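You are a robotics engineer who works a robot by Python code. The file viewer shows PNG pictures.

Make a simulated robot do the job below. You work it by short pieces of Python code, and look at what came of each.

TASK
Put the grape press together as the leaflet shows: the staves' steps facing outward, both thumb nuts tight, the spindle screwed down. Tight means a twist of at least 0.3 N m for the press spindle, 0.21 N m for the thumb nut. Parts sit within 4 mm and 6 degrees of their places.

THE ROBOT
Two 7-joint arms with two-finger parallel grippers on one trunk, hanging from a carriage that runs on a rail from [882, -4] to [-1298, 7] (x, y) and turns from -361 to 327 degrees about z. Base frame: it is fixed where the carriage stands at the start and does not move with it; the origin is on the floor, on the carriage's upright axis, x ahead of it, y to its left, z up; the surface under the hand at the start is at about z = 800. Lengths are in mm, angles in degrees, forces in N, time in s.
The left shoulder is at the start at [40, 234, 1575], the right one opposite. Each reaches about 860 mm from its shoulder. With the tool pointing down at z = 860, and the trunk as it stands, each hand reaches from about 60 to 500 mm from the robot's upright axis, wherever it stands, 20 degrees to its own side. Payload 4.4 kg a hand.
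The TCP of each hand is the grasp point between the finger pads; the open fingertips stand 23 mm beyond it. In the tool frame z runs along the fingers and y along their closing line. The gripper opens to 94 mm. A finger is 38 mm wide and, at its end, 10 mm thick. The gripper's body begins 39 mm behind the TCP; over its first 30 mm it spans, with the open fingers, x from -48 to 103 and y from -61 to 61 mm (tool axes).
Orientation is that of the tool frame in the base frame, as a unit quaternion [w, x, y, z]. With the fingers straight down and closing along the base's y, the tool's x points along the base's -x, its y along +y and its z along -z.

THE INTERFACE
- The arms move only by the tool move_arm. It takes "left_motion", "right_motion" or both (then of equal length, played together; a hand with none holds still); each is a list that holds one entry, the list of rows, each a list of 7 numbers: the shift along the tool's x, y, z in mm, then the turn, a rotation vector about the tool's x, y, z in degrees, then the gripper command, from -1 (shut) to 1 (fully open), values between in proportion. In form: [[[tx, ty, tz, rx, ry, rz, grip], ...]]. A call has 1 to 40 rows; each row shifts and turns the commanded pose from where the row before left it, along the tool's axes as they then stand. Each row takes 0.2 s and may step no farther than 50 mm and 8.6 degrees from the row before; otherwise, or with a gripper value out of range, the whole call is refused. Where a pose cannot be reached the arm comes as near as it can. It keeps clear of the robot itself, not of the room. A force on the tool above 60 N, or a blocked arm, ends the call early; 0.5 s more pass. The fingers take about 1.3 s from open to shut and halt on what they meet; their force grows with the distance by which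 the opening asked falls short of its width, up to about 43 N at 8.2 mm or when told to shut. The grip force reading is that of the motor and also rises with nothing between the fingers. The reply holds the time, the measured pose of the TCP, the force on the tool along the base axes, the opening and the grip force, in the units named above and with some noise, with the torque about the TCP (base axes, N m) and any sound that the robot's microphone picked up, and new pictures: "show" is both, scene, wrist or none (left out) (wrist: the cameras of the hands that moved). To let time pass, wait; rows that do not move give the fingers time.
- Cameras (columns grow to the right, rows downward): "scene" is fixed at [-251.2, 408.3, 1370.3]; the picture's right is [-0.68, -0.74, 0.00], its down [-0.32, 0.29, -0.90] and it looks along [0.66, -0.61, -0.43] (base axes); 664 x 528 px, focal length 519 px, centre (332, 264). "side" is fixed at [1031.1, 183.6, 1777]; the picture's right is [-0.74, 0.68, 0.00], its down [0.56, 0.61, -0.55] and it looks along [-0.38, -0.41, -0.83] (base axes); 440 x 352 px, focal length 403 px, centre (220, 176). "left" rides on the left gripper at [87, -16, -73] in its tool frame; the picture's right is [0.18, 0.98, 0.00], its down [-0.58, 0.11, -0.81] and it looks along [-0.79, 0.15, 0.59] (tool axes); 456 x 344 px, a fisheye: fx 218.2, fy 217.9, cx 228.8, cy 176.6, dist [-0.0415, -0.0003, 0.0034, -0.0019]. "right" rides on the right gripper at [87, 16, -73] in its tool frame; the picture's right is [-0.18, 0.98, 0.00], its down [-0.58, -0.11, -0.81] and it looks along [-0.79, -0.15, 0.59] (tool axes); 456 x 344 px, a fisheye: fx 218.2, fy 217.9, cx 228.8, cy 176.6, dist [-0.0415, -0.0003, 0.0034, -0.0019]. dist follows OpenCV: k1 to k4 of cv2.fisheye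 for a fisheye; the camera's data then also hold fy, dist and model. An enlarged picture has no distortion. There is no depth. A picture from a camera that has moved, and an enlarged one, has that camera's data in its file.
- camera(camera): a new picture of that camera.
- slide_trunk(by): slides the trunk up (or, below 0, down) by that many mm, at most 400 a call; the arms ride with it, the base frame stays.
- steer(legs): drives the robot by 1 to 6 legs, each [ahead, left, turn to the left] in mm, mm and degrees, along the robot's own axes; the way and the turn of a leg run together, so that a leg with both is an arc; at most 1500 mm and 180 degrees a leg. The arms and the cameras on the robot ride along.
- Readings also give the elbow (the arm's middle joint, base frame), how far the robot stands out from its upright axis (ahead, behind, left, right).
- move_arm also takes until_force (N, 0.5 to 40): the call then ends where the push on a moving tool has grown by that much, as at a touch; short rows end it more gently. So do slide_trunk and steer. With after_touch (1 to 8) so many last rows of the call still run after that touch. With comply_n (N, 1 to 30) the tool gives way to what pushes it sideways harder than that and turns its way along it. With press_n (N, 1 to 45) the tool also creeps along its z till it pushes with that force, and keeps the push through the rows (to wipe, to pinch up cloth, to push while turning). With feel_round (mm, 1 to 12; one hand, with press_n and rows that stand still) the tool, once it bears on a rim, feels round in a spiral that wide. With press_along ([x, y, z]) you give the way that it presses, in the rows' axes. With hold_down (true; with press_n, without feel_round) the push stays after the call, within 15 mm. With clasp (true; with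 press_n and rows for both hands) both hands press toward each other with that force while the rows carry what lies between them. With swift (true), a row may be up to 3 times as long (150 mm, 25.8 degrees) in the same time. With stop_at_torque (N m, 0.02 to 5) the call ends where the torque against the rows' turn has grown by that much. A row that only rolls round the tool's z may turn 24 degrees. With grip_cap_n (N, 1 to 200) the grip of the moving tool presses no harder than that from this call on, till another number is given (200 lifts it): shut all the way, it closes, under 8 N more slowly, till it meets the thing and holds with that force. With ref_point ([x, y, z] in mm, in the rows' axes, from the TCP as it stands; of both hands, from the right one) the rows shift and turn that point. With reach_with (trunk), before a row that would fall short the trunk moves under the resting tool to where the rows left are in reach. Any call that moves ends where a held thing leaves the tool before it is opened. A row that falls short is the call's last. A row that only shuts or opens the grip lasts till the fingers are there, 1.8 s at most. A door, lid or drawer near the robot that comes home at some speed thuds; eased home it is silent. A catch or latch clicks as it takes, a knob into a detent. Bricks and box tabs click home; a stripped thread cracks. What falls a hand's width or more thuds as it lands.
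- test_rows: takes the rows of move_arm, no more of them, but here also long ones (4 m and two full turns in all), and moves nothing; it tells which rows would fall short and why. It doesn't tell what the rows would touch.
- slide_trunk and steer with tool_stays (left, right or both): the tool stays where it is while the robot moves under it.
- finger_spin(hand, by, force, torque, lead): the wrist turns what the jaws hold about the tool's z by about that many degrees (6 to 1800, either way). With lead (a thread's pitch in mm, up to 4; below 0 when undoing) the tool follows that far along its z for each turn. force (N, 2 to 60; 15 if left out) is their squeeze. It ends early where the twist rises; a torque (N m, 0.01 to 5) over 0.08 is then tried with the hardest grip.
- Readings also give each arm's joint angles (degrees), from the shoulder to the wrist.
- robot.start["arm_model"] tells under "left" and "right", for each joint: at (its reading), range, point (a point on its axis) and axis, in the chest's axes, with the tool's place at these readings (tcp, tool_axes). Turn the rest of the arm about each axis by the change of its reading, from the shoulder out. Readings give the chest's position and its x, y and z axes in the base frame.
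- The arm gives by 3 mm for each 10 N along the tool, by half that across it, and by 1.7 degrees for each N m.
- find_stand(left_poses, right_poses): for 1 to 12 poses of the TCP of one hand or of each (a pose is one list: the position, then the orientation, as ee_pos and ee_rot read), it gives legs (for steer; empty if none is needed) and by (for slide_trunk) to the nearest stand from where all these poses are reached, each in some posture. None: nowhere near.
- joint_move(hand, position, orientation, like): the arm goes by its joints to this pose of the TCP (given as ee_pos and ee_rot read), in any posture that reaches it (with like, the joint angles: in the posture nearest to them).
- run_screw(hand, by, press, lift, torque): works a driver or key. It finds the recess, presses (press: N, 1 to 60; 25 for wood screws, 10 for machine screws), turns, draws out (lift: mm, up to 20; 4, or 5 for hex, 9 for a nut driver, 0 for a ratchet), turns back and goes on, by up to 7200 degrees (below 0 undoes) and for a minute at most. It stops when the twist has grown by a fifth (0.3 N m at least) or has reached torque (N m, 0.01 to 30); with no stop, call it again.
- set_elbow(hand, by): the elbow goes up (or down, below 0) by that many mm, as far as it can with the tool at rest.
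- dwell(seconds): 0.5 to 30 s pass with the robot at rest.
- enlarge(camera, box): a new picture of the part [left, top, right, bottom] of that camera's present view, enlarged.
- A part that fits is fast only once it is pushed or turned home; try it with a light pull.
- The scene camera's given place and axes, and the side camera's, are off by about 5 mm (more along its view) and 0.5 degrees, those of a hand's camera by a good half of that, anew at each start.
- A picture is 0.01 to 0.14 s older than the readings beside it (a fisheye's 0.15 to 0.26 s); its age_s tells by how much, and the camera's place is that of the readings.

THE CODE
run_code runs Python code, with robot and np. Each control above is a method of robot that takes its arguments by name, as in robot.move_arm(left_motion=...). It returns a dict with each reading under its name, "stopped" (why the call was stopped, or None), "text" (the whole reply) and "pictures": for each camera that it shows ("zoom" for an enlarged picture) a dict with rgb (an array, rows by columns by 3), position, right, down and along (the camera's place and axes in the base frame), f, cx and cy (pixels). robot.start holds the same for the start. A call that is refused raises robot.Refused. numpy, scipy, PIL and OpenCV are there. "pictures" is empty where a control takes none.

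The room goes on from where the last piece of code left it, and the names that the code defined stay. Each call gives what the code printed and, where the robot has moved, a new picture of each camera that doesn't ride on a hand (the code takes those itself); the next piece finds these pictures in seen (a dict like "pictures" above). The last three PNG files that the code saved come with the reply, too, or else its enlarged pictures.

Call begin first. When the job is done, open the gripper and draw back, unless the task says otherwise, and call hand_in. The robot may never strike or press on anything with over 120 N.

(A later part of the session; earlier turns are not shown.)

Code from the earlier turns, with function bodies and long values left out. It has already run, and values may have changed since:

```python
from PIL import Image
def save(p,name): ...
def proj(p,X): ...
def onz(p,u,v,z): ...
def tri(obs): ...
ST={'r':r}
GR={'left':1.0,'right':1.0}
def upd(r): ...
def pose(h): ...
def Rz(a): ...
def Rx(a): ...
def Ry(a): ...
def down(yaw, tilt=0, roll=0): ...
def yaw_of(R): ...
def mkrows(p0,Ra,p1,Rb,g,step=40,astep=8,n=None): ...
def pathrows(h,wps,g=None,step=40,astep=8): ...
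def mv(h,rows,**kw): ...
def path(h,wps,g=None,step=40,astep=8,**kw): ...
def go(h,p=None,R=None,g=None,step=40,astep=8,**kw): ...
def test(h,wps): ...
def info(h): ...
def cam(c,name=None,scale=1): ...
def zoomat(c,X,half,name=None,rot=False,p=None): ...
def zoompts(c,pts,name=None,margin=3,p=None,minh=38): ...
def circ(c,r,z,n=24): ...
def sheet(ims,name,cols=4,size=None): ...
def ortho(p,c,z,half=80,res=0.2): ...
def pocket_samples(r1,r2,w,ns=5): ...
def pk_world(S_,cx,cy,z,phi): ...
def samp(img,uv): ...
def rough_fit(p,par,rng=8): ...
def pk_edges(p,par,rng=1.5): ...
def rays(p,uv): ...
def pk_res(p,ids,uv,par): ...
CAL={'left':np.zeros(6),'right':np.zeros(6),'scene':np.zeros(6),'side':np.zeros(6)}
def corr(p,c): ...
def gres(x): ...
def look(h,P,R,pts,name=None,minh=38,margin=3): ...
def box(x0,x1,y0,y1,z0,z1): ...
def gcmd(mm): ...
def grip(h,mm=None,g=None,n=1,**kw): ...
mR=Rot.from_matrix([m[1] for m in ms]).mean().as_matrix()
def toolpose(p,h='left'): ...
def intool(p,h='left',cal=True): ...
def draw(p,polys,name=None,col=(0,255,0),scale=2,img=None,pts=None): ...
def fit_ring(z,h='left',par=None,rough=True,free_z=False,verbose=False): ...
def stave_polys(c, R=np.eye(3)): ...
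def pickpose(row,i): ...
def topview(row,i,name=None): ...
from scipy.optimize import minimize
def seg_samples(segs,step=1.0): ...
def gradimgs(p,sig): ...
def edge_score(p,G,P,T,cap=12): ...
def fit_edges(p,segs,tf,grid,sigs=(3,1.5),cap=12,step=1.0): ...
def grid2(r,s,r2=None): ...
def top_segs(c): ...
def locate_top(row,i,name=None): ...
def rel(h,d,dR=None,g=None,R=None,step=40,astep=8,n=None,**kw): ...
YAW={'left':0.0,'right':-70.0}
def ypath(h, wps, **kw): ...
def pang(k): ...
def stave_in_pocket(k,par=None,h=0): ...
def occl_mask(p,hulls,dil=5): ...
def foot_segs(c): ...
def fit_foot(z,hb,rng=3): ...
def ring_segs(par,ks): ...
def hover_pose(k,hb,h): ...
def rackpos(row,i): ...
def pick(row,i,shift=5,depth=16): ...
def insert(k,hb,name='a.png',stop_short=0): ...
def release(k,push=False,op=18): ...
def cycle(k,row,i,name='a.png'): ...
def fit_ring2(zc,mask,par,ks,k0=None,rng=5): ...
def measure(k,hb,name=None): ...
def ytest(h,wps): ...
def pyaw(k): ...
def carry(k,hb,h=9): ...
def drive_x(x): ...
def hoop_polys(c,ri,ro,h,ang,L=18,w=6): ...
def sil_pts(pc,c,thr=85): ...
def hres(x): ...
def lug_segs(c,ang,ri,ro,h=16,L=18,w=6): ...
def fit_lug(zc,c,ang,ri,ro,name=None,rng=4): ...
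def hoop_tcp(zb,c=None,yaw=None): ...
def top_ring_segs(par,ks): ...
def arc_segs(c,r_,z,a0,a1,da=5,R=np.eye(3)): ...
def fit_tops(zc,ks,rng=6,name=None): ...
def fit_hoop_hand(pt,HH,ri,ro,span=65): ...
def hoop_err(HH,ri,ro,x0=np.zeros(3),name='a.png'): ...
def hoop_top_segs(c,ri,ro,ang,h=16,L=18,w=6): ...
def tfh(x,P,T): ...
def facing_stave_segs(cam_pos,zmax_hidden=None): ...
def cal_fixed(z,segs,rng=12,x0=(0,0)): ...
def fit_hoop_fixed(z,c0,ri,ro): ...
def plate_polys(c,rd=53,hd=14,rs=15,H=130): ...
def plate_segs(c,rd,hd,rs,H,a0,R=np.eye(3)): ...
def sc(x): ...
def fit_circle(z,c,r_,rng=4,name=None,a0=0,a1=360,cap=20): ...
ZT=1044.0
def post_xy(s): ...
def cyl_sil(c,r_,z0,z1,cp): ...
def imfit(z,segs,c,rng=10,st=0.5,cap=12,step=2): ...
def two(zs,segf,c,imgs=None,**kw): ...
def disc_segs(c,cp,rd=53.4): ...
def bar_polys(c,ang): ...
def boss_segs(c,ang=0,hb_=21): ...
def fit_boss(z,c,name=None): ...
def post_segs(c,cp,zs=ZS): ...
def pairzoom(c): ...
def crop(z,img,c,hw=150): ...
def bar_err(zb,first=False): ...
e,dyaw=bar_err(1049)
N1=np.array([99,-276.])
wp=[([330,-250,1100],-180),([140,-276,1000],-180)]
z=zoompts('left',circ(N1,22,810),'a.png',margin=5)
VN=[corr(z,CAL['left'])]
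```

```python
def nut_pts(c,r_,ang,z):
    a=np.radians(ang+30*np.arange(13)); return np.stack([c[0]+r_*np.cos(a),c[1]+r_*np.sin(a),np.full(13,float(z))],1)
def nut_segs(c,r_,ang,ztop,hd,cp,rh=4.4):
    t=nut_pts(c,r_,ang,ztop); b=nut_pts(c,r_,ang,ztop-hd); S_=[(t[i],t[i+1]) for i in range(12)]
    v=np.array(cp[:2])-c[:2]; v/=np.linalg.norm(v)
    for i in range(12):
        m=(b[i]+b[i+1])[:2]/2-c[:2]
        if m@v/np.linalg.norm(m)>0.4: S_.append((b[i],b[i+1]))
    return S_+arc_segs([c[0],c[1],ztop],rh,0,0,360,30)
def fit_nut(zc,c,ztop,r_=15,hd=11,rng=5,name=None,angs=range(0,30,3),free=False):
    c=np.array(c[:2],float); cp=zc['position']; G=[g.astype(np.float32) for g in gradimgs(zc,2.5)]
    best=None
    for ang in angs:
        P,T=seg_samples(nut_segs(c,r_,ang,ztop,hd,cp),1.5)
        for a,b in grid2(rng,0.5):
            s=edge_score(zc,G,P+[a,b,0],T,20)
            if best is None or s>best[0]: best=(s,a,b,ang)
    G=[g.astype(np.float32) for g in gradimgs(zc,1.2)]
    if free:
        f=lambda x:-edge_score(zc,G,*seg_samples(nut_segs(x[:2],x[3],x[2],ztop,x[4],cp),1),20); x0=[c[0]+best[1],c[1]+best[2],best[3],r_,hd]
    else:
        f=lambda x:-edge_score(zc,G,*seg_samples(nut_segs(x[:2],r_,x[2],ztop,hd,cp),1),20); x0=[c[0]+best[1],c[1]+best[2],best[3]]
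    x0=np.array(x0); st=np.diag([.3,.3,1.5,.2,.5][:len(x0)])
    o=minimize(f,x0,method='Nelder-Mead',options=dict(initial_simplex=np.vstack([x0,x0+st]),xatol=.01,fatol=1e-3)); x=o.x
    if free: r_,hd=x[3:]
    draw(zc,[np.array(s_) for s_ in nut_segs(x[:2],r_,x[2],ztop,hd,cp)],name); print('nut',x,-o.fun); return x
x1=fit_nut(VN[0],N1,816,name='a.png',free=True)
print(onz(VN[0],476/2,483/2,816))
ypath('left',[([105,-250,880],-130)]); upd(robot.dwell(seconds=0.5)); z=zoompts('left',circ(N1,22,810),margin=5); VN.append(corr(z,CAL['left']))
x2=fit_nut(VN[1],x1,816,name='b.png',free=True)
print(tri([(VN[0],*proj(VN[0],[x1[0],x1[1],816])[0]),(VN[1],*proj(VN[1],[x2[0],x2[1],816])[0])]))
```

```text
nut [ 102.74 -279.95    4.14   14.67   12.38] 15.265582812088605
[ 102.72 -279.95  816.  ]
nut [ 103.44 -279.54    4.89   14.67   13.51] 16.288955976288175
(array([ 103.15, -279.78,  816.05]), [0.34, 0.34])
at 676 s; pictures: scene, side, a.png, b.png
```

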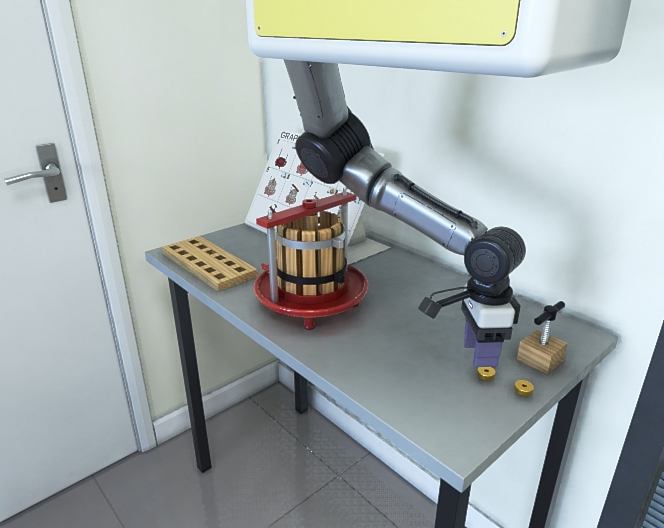

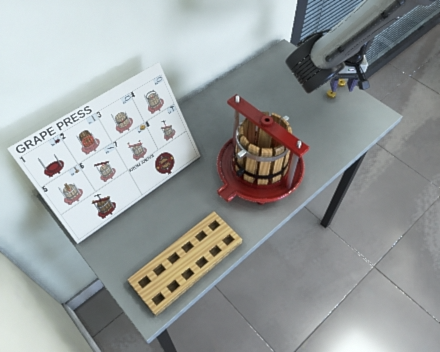

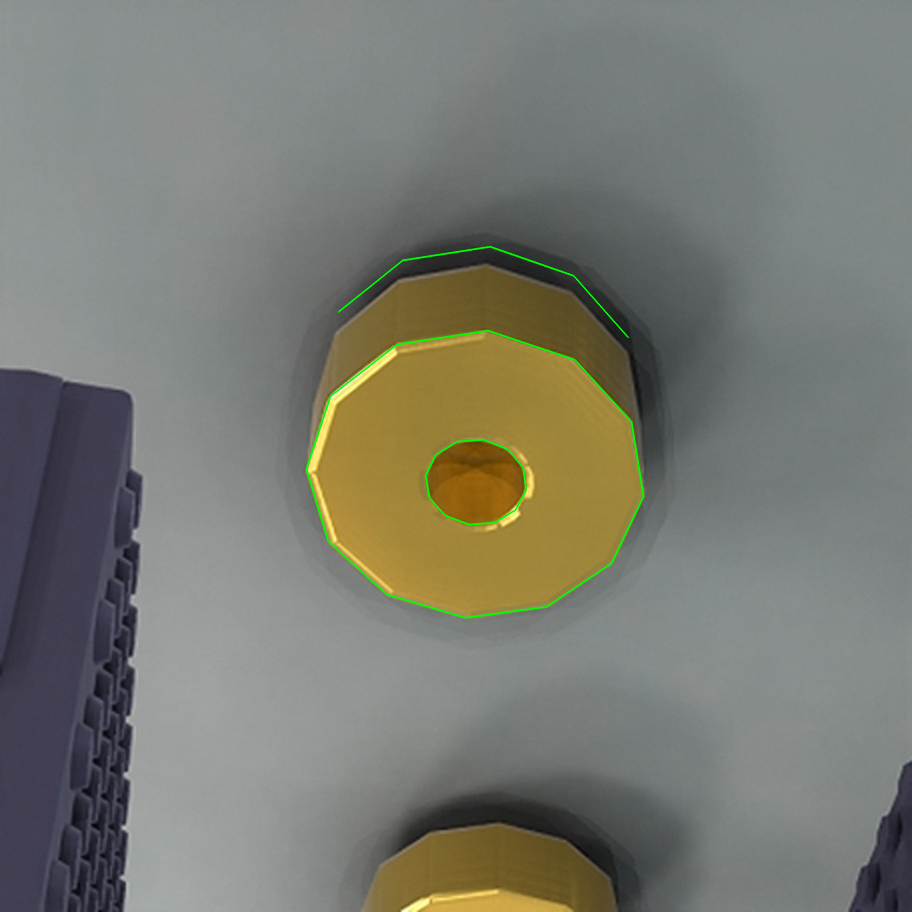

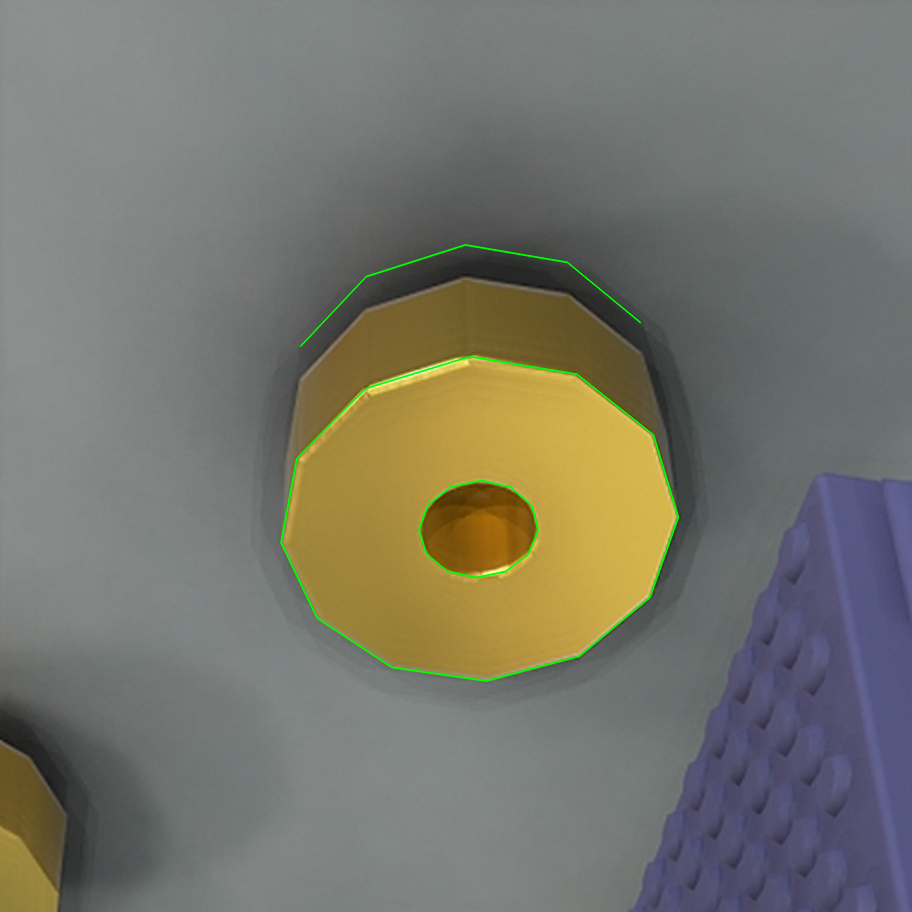

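```python
def grab_nut(c,ang,yaw0):
    yaw=ang+15+30*round((yaw0-ang-15)/30); GR['left']=gcmd(42)
    ypath('left',[([c[0],c[1],875],yaw),([c[0],c[1],846],None)],step=15); upd(robot.dwell(seconds=0.5))
    for it in range(3):
        z=zoompts('left',circ(c,22,812),margin=5); Pc,Rc=toolpose(z); zt=816+(Pc[2]-pose('left')[0][2])/2
        x=fit_nut(corr(z,CAL['left']),c,zt,14.67,10,rng=4,name='a.png',angs=[ang-2,ang,ang+2]); d=np.r_[x[:2],zt]-Pc; print(' in tool',Rc.T@d)
        if it==0: rel('left',d+[0,0,11],down(yaw)@Rc.T,step=5,until_force=4); upd(robot.dwell(seconds=0.5))
        elif np.hypot(*d[:2])>0.6 and it<2: rel('left',[d[0],d[1],0]); upd(robot.dwell(seconds=0.5))
        else: break
    grip('left',g=-1); upd(robot.dwell(seconds=0.5)); info('left')
    rel('left',[0,0,30],step=10); upd(robot.dwell(seconds=0.5))
    P,R=pose('left'); z=zoompts('left',circ(P,22,P[2]-12),margin=5); zt=intool(z); save(z,'b.png'); return z,Rc.T@d
z,dn=grab_nut([103,-279.8],4.5,-165)
```

```text
nut [ 103.45 -280.73    5.35] 13.330605854634758
 in tool [ 3.32  1.4  27.89]
nut [ 103.82 -278.4     0.69] 9.073327050521783
 in tool [ 1.25  0.82 10.61]
nut [ 102.94 -280.8     3.84] 11.68211343074148
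 in tool [-1.87  0.62 10.68]
left p [ 107.5 -278.8  826.9] yaw -160.4 z [0.002, 0.002, -1.0] F [0.1, 0.0, 1.1] T [-0.03, -0.01, 0.01] open 26.9 gf 42.6 
   q [33.9, 10.3, -104.0, 73.0, 36.0, -59.7, 10.1] elb [367.5, -217.8, 1174.8] rob [76.5, -2.9, -84.8] chest 1489.0 t 682.6
at 684 s; pictures: scene, side, a.png, b.png
```

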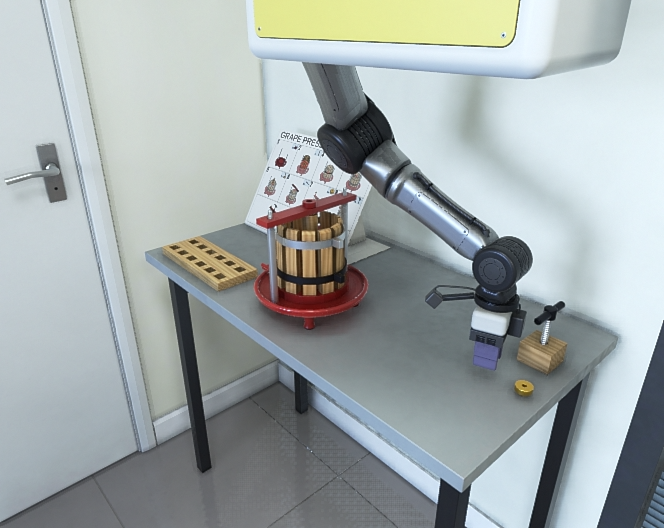

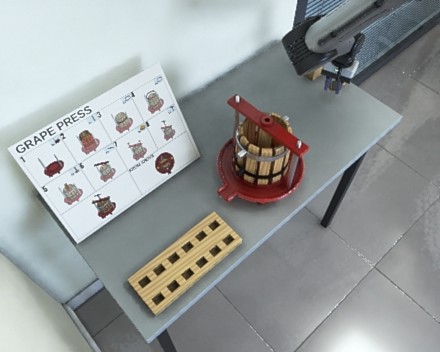

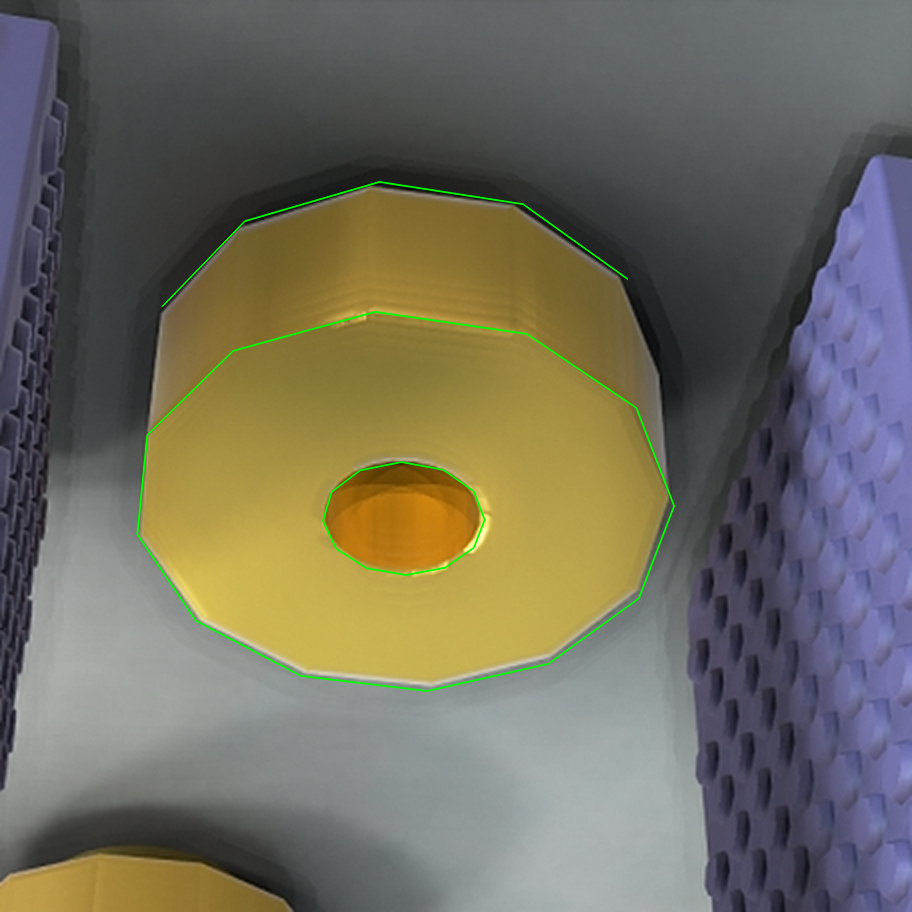

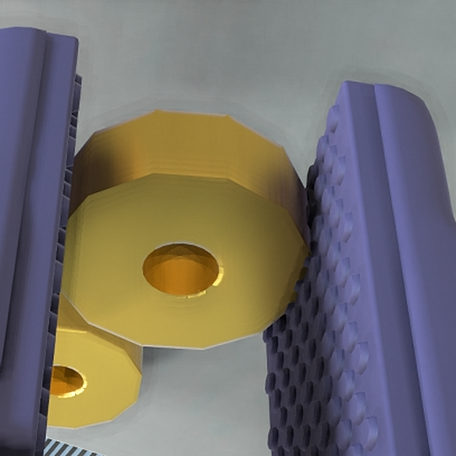

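```python
def fit_nut_hand(z,x0=(-1.9,0,10.7),name='a.png'):
    zt=intool(z); G=[g.astype(np.float32) for g in gradimgs(zt,1.2)]
    def segs(x):
        t=nut_pts([x[0],x[1]],14.6,15+x[3],x[2]); b=t+[0,0,9.7]
        return [(t[i],t[i+1]) for i in (0,1,3,4,5,6,7,9,10,11)]+[(b[i],b[i+1]) for i in(0,10,11)]+arc_segs([x[0],x[1],x[2]],4.3,0,0,360,30)
    best=None
    for dz in(-2,0,2):
      for a,b in grid2(3,0.4,1.2):
        x=np.array([x0[0]+a,x0[1]+b,x0[2]+dz,0]); s=edge_score(zt,G,*seg_samples(segs(x),1.5),20)
        if best is None or s>best[0]: best=(s,x)
    x=best[1]; o=minimize(lambda x:-edge_score(zt,G,*seg_samples(segs(x),1),20),x,method='Nelder-Mead',options=dict(initial_simplex=np.vstack([x,x+np.array([[.3,0,0,0],[0,.3,0,0],[-.7,0,.7,0],[0,0,0,1]])]),xatol=.01,fatol=1e-3))
    op=ST['r']['left_opening']/2+1.0
    pads=[np.array([[19,s*op,23],[-19,s*op,23],[-19,s*op,-20],[19,s*op,-20]]) for s in(1,-1)]
    draw(zt,[np.array(s_) for s_ in segs(o.x)]+pads,name); print('nut in hand',o.x,-o.fun); return o.x
P,R=pose('left'); z=zoompts('left',circ(P,26,P[2]-12),margin=14); xn=fit_nut_hand(z)
```

```text
nut in hand [-3.8   1.18 12.7  -4.34] 15.58017397541433
at 684 s; pictures: a.png
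```

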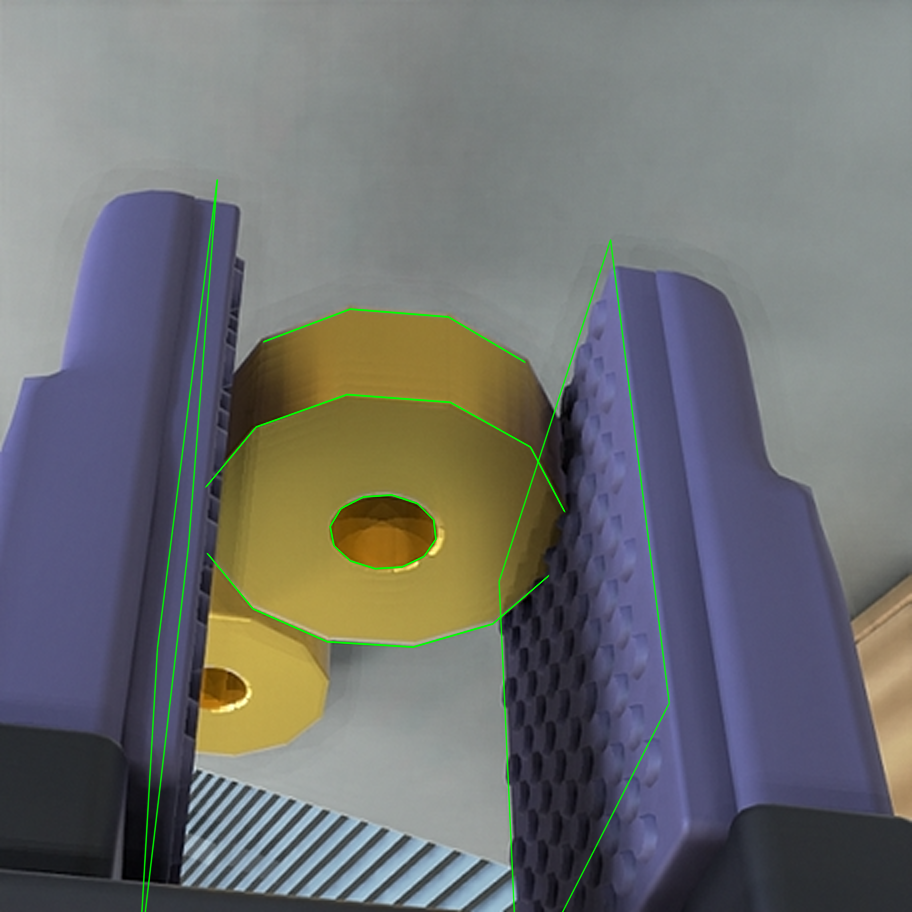

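```python
YAW['left']=-160.4
ypath('left',[([150,-280,930],None)]); r=upd(robot.slide_trunk(by=90))
PF=np.array([505.5,-320.5]); PN=np.array([500.5,-120.5])
wp=[([330,-320,1100],-200),([PF[0],PF[1],1100],-220),([PF[0],PF[1],1090],-220)]
print(ytest('left',wp+[(None,-40),(None,-330)]))
ypath('left',wp,step=25); upd(robot.dwell(seconds=1)); info('left')
z=zoompts('left',np.array([[*PF,1044],[*PF,1028],[*PF,1080]]),'a.png',margin=12)
zs=pairzoom([*PF,1055]); save(zs[0],'b.png'); save(zs[1],'c.png')
```

```text
left hand would fall short: row 26 (row 26: joint 3, 7 at its end (1 is at the shoulder); short by 1.0 mm and 8.0 degrees; another posture of the arm reaches the last pose; with reach_with the robot looks for a place from which the rows are in reach)
left p [ 504.3 -321.6 1090. ] yaw 140.0 z [0.001, -0.003, -1.0] F [0.2, 0.4, -0.1] T [-0.01, 0.01, 0.0] open 26.9 gf 42.7 
   q [68.5, 64.0, -122.0, 103.4, 61.2, -44.2, -80.7] elb [654.1, -154.3, 1495.0] rob [76.5, -2.9, -84.8] chest 1579.1 t 691.9
at 692 s; pictures: scene, side, a.png, b.png, c.png
```

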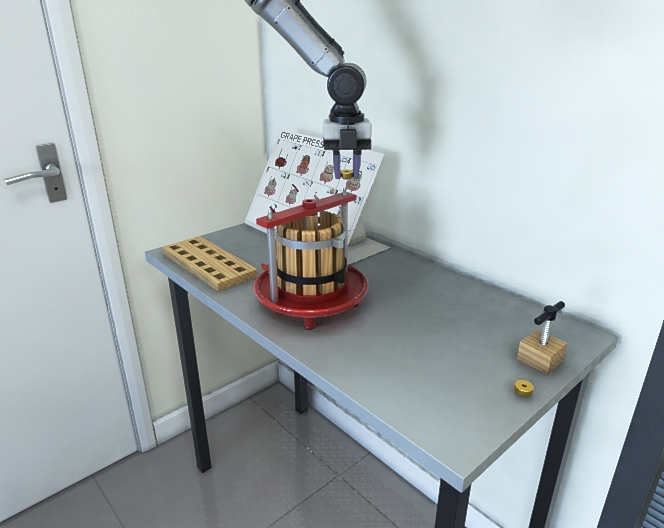

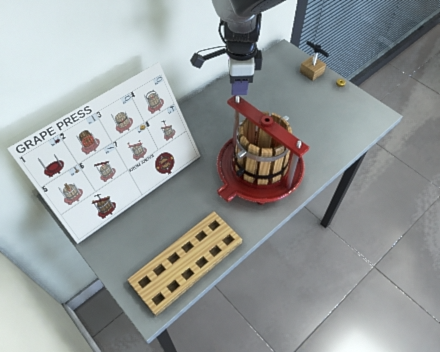

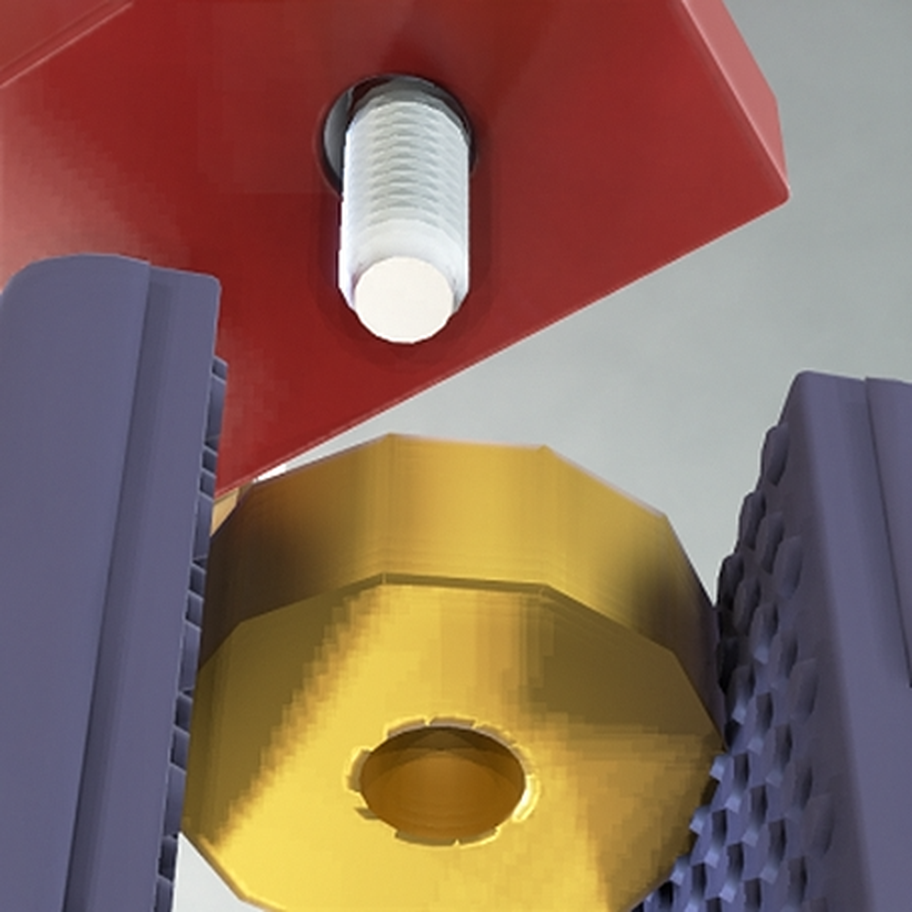

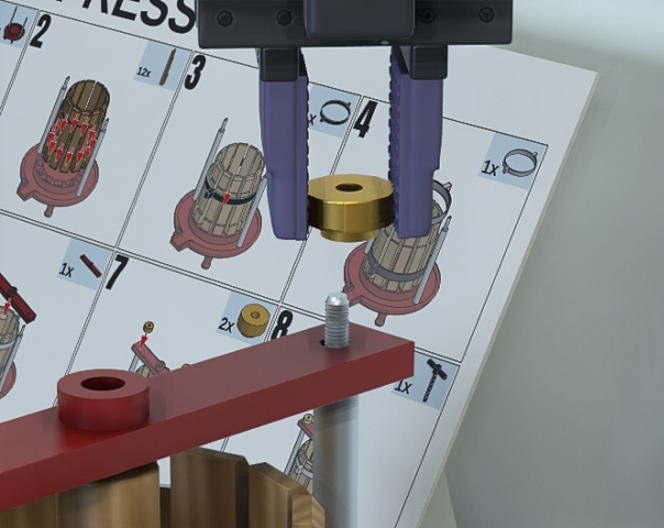

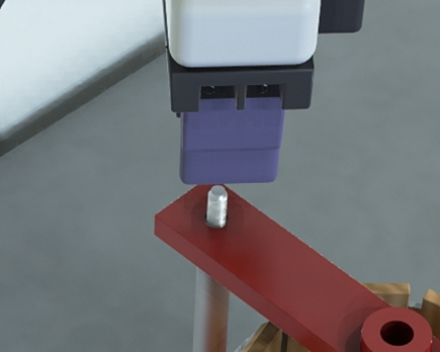

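```python
zc=corr(z,CAL['left']); Pc,Rc=toolpose(z)
T_,r1=tri([(zc,405/2,300/2),(zs[0],337,296)]); N_,r2=tri([(zc,443/2,782/2),(zs[0],349,187)])
print(T_,r1,N_,r2); print('tip in tool',Rc.T@(T_-Pc),'nut top in tool',Rc.T@(N_-Pc),'diff tool',Rc.T@(T_-N_))
print('hand only',Rc.T@(onz(zc,405/2,300/2,1044)-Pc),Rc.T@(onz(zc,443/2,782/2,Pc[2]-11.5)-Pc))
print('side: tip',onz(zs[1],218,191,1044),'finger tip mid',onz(zs[1],229,181,Pc[2]-23)+0)
print(Rc.T@(onz(zs[1],218,191,1044)-Pc),Rc.T@(onz(zs[1],229,181,Pc[2]-23)-Pc))
```

```text
[ 504.89 -321.4  1044.78] [0.5, 0.5] [ 500.89 -322.02 1080.75] [0.66, 0.66]
tip in tool [ 0.83 -1.62 46.8 ] nut top in tool [-1.79  1.59 10.84] diff tool [ 2.62 -3.21 35.96]
hand only [ 0.34 -2.06 47.57] [-2.34  1.02 11.5 ]
side: tip [ 505.1  -322.53 1044.  ] finger tip mid [ 515.61 -306.57 1068.58]
[ 1.71 -0.89 47.58] [ -0.5  -19.77  22.91]
at 692 s; pictures: none, as the robot has not moved
```

```python
CAL['left'][:3]+=mR.T@np.array([1.7,-1.1,0])
rel('left',Rc@np.array([2.4,-3.15,0]))
ypath('left',[(None,-40)]); upd(robot.dwell(seconds=1)); info('left'); print([l for l in ST['r']['text'].split('\n') if 'allow' in l])
def nut_post(pxy,name='a.png'):
    z=zoompts('left',np.array([[*pxy,1044],[*pxy,1028],[*pxy,pose('left')[0][2]-5]]),margin=12); zc=corr(z,CAL['left']); Pc,Rc=toolpose(z); zt=ZT+0.3+(Pc[2]-pose('left')[0][2])/2
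    c=np.r_[pxy,zt]; segs=arc_segs(c,2.9,0,0,360,30)+cyl_sil(c,3.9,zt-12,zt-3,zc['position'])
    x,s=fit_edges(zc,segs,lambda x,P,T:(P+[x[0],x[1],0],T),grid2(6,0.3),sigs=(2,1.2),cap=25,step=0.5); c=c+[x[0],x[1],0]
    img=draw(zc,[np.array(s_)+[x[0],x[1],0] for s_ in segs],name); t=Rc.T@(c-Pc); print('tip',c,'in tool',t,'s %.1f'%s); return t,z
t,z=nut_post(PF); zs=pairzoom([*PF,1055]); save(zs[0],'b.png'); save(zs[1],'c.png')
```

```text
left p [ 509.4 -321.  1090.5] yaw -40.1 z [0.0, 0.0, -1.0] F [0.5, 0.9, -0.9] T [-0.02, -0.02, 0.02] open 26.9 gf 43.6 
   q [49.1, 67.0, -96.1, 102.7, 59.8, -52.6, 91.5] elb [654.3, -115.5, 1459.9] rob [76.5, -2.9, -84.8] chest 1579.0 t 698.7
[]
tip [ 505.64 -319.87 1044.4 ] in tool [ 2.82  0.16 46.3 ] s 21.1
at 699 s; pictures: scene, side, a.png, b.png, c.png
```

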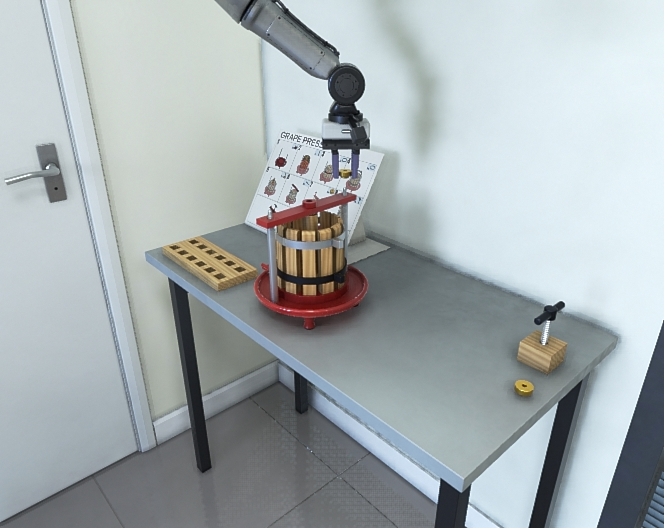

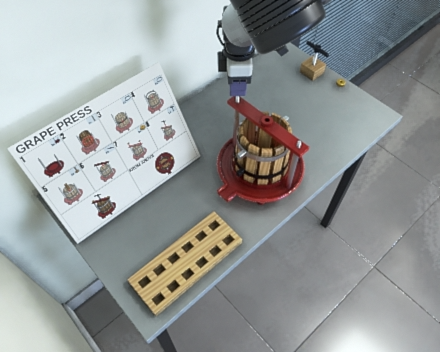

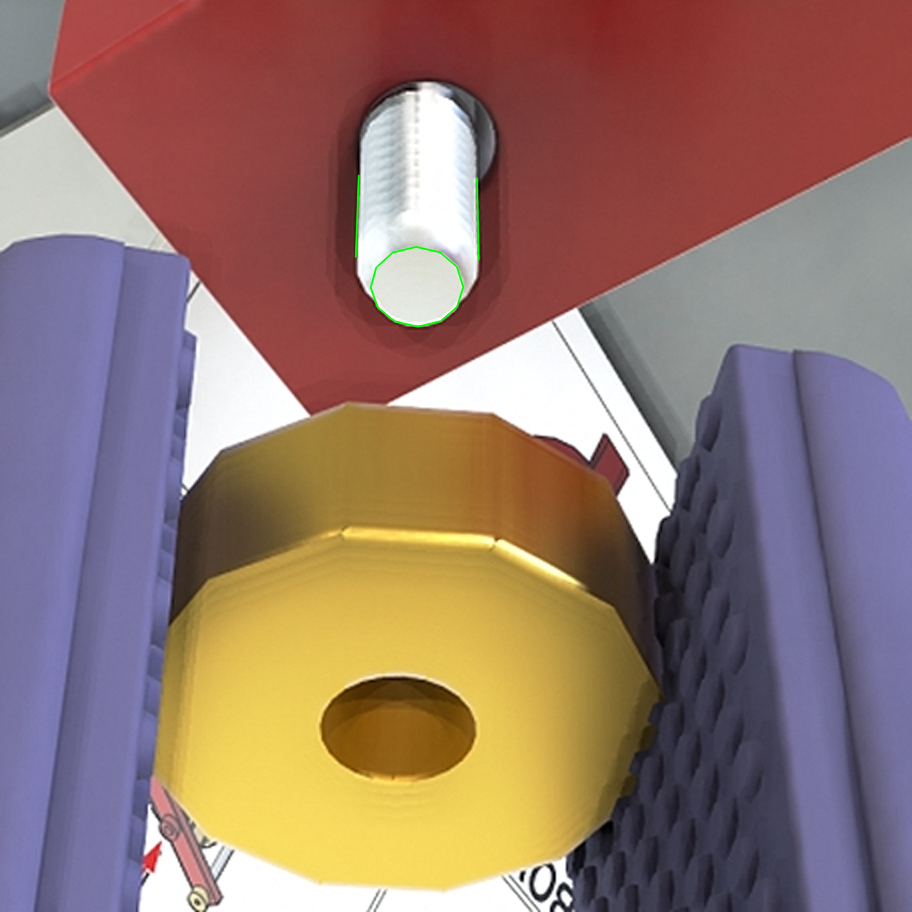

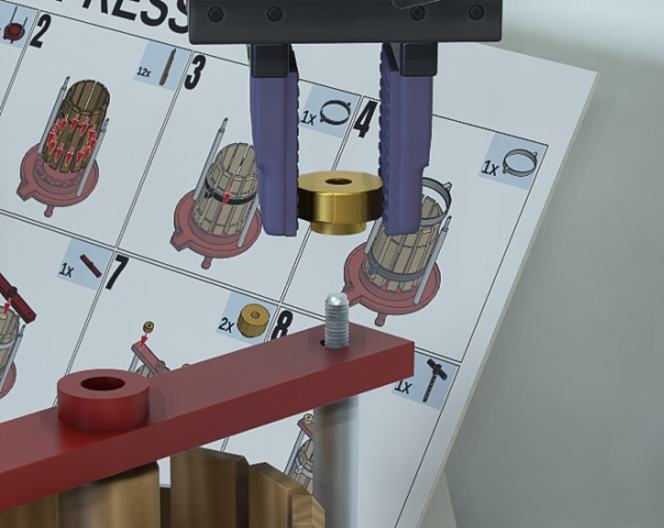

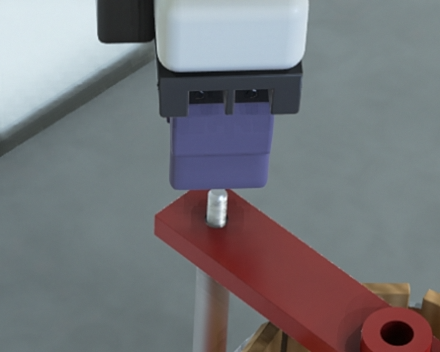

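```python
upd(robot.dwell(seconds=0.5)); info('left')
Pc,Rc=toolpose(z)
print('side',Rc.T@(onz(zs[1],218,191,1044)-Pc),Rc.T@(onz(zs[1],219.5,187,Pc[2]-23)-Pc))
mv('left',[[2.8,0.1,4,0,0,0,-1]]); upd(robot.dwell(seconds=1)); t,z=nut_post(PF)
mv('left',[[t[0]+0.4,t[1],t[2]-27-3,0,0,0,-1]]); upd(robot.dwell(seconds=1)); info('left')
zs=pairzoom([*PF,1050]); 
Image.fromarray(zs[0]['rgb'][150:380,220:450]).resize((920,920),Image.LANCZOS).save('b.png')
Image.fromarray(zs[1]['rgb'][90:270,130:310]).resize((900,900),Image.LANCZOS).save('c.png')
```

```text
left p [ 509.4 -321.  1090.5] yaw -40.1 z [0.0, 0.0, -1.0] F [-0.2, -0.1, -1.9] T [-0.03, 0.02, 0.01] open 26.9 gf 42.9 
   q [49.1, 67.0, -96.1, 102.7, 59.8, -52.6, 91.5] elb [654.3, -115.5, 1459.9] rob [76.5, -2.9, -84.8] chest 1579.0 t 699.2
side [ 1.52 -2.22 46.69] [-0.11 19.06 23.  ]
tip [ 504.99 -319.03 1044.12] in tool [ 1.37 -0.11 41.12] s 21.1
left p [ 506.8 -319.7 1074.2] yaw -40.1 z [0.0, 0.0, -1.0] F [0.1, 0.2, -0.9] T [0.04, -0.02, 0.02] open 26.9 gf 43.3 
   q [47.6, 65.6, -96.3, 100.9, 58.8, -51.2, 92.1] elb [649.4, -122.0, 1452.2] rob [76.5, -2.9, -84.8] chest 1579.0 t 702.4
at 702 s; pictures: scene, side, a.png, b.png, c.png
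```

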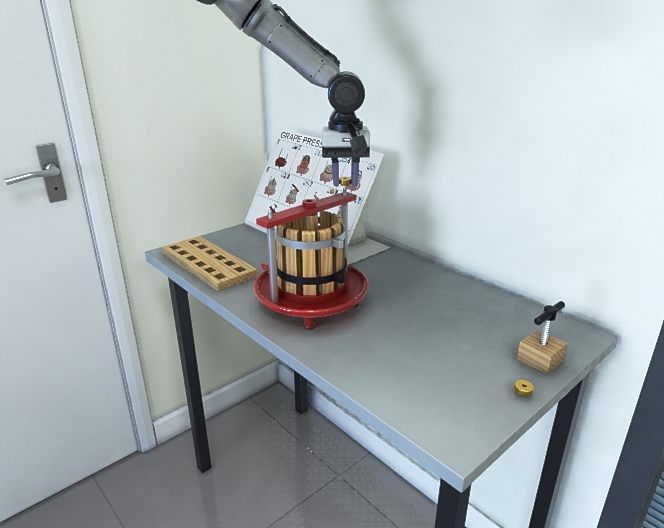

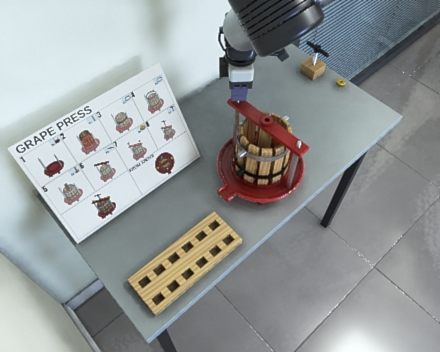

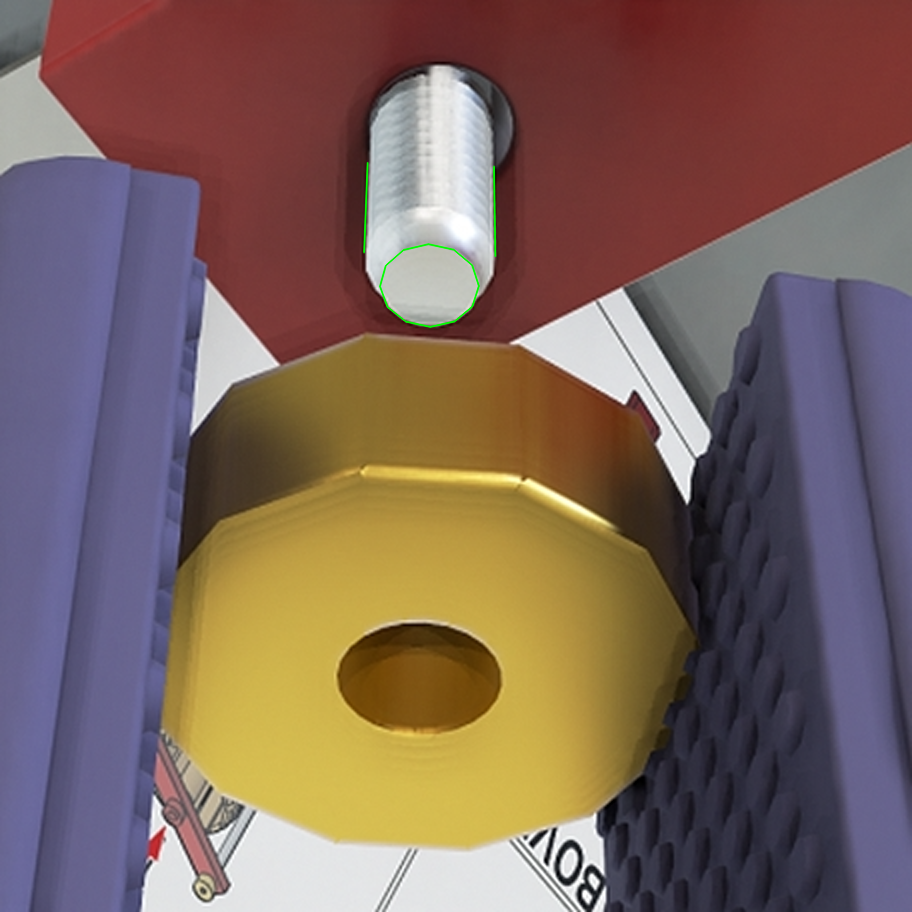

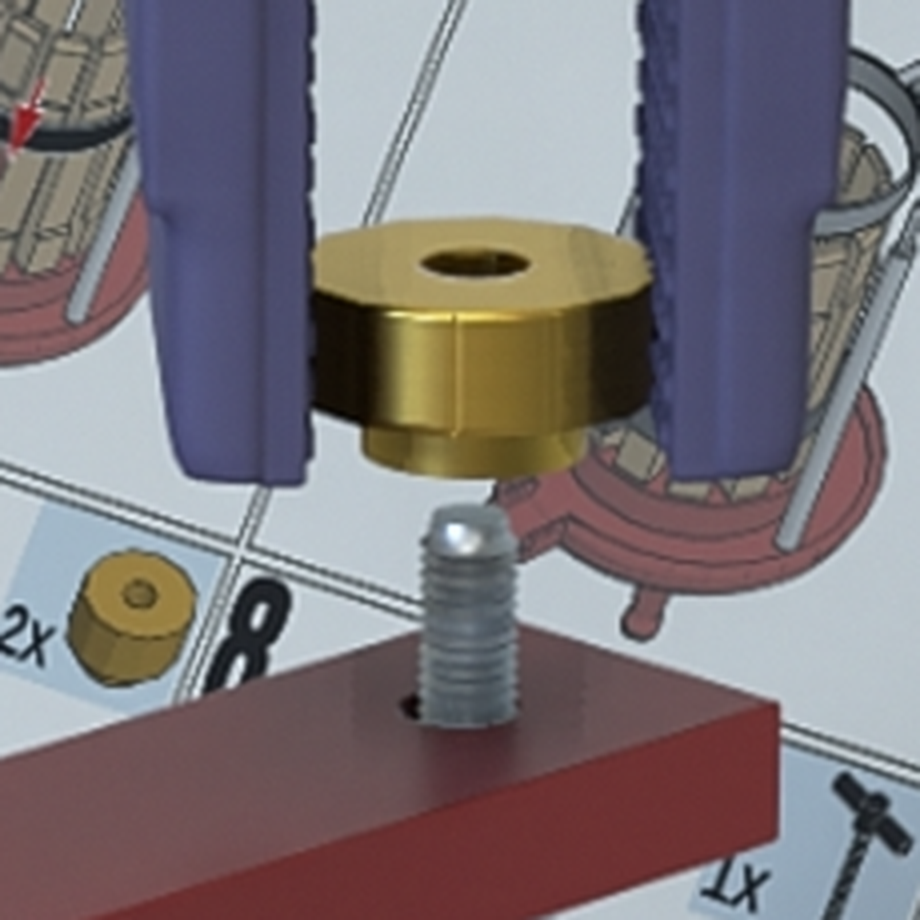

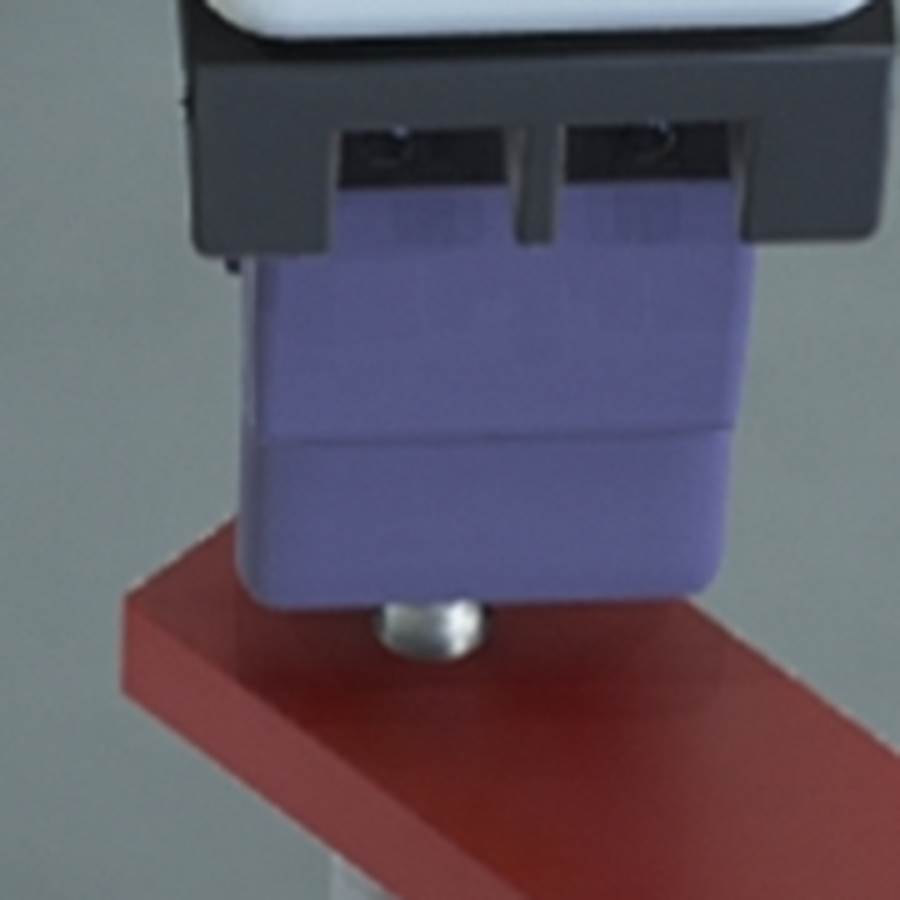

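```python
P,R=pose('left')
a=R.T@(onz(zs[1],218,191,1044)-P); b=R.T@(onz(zs[1],226,210.4,P[2]-23)-P); print(a,b,'dx',a[0]-b[0])
dx=float(np.clip((a[0]-b[0])*0.6+0.3,-1.5,1.5))
mv('left',[[dx,0.6,2,0,0,0,-1]]); r=mv('left',[[0,0,1,0,0,0,-1]]*9,until_force=4); upd(robot.dwell(seconds=1)); info('left'); print(ST['r']['left_mean force'])
def nutshots(pxy,zc_=1050):
    zs=pairzoom([*pxy,zc_]); ims=[]
    for z_,hw in zip(zs,(100,70)):
        u,v=proj(z_,[*pxy,zc_])[0].astype(int); im=np.pad(z_['rgb'],((hw,hw),(hw,hw),(0,0)))[v:v+2*hw,u:u+2*hw]; ims.append(np.array(Image.fromarray(im).resize((700,700),Image.LANCZOS)))
    sheet(ims,'b.png',2); return zs
zs=nutshots(PF)
P,R=pose('left'); zoompts('left',circ(P,20,P[2]-14),'a.png',margin=5);
```

```text
[-0.76  0.22 30.2 ] [ 1.02 18.35 23.  ] dx -1.7762011025836189
left p [ 507.9 -318.1 1063.8] yaw -40.1 z [0.0, 0.0, -1.0] F [0.4, 0.7, -0.9] T [0.0, 0.04, 0.0] open 26.9 gf 43.0 
   q [46.7, 64.6, -96.4, 99.1, 58.5, -50.2, 91.9] elb [647.5, -123.7, 1445.9] rob [76.5, -2.9, -84.8] chest 1579.0 t 706.1
[0.14, -0.28, -0.42]
at 706 s; pictures: scene, side, b.png, a.png
```

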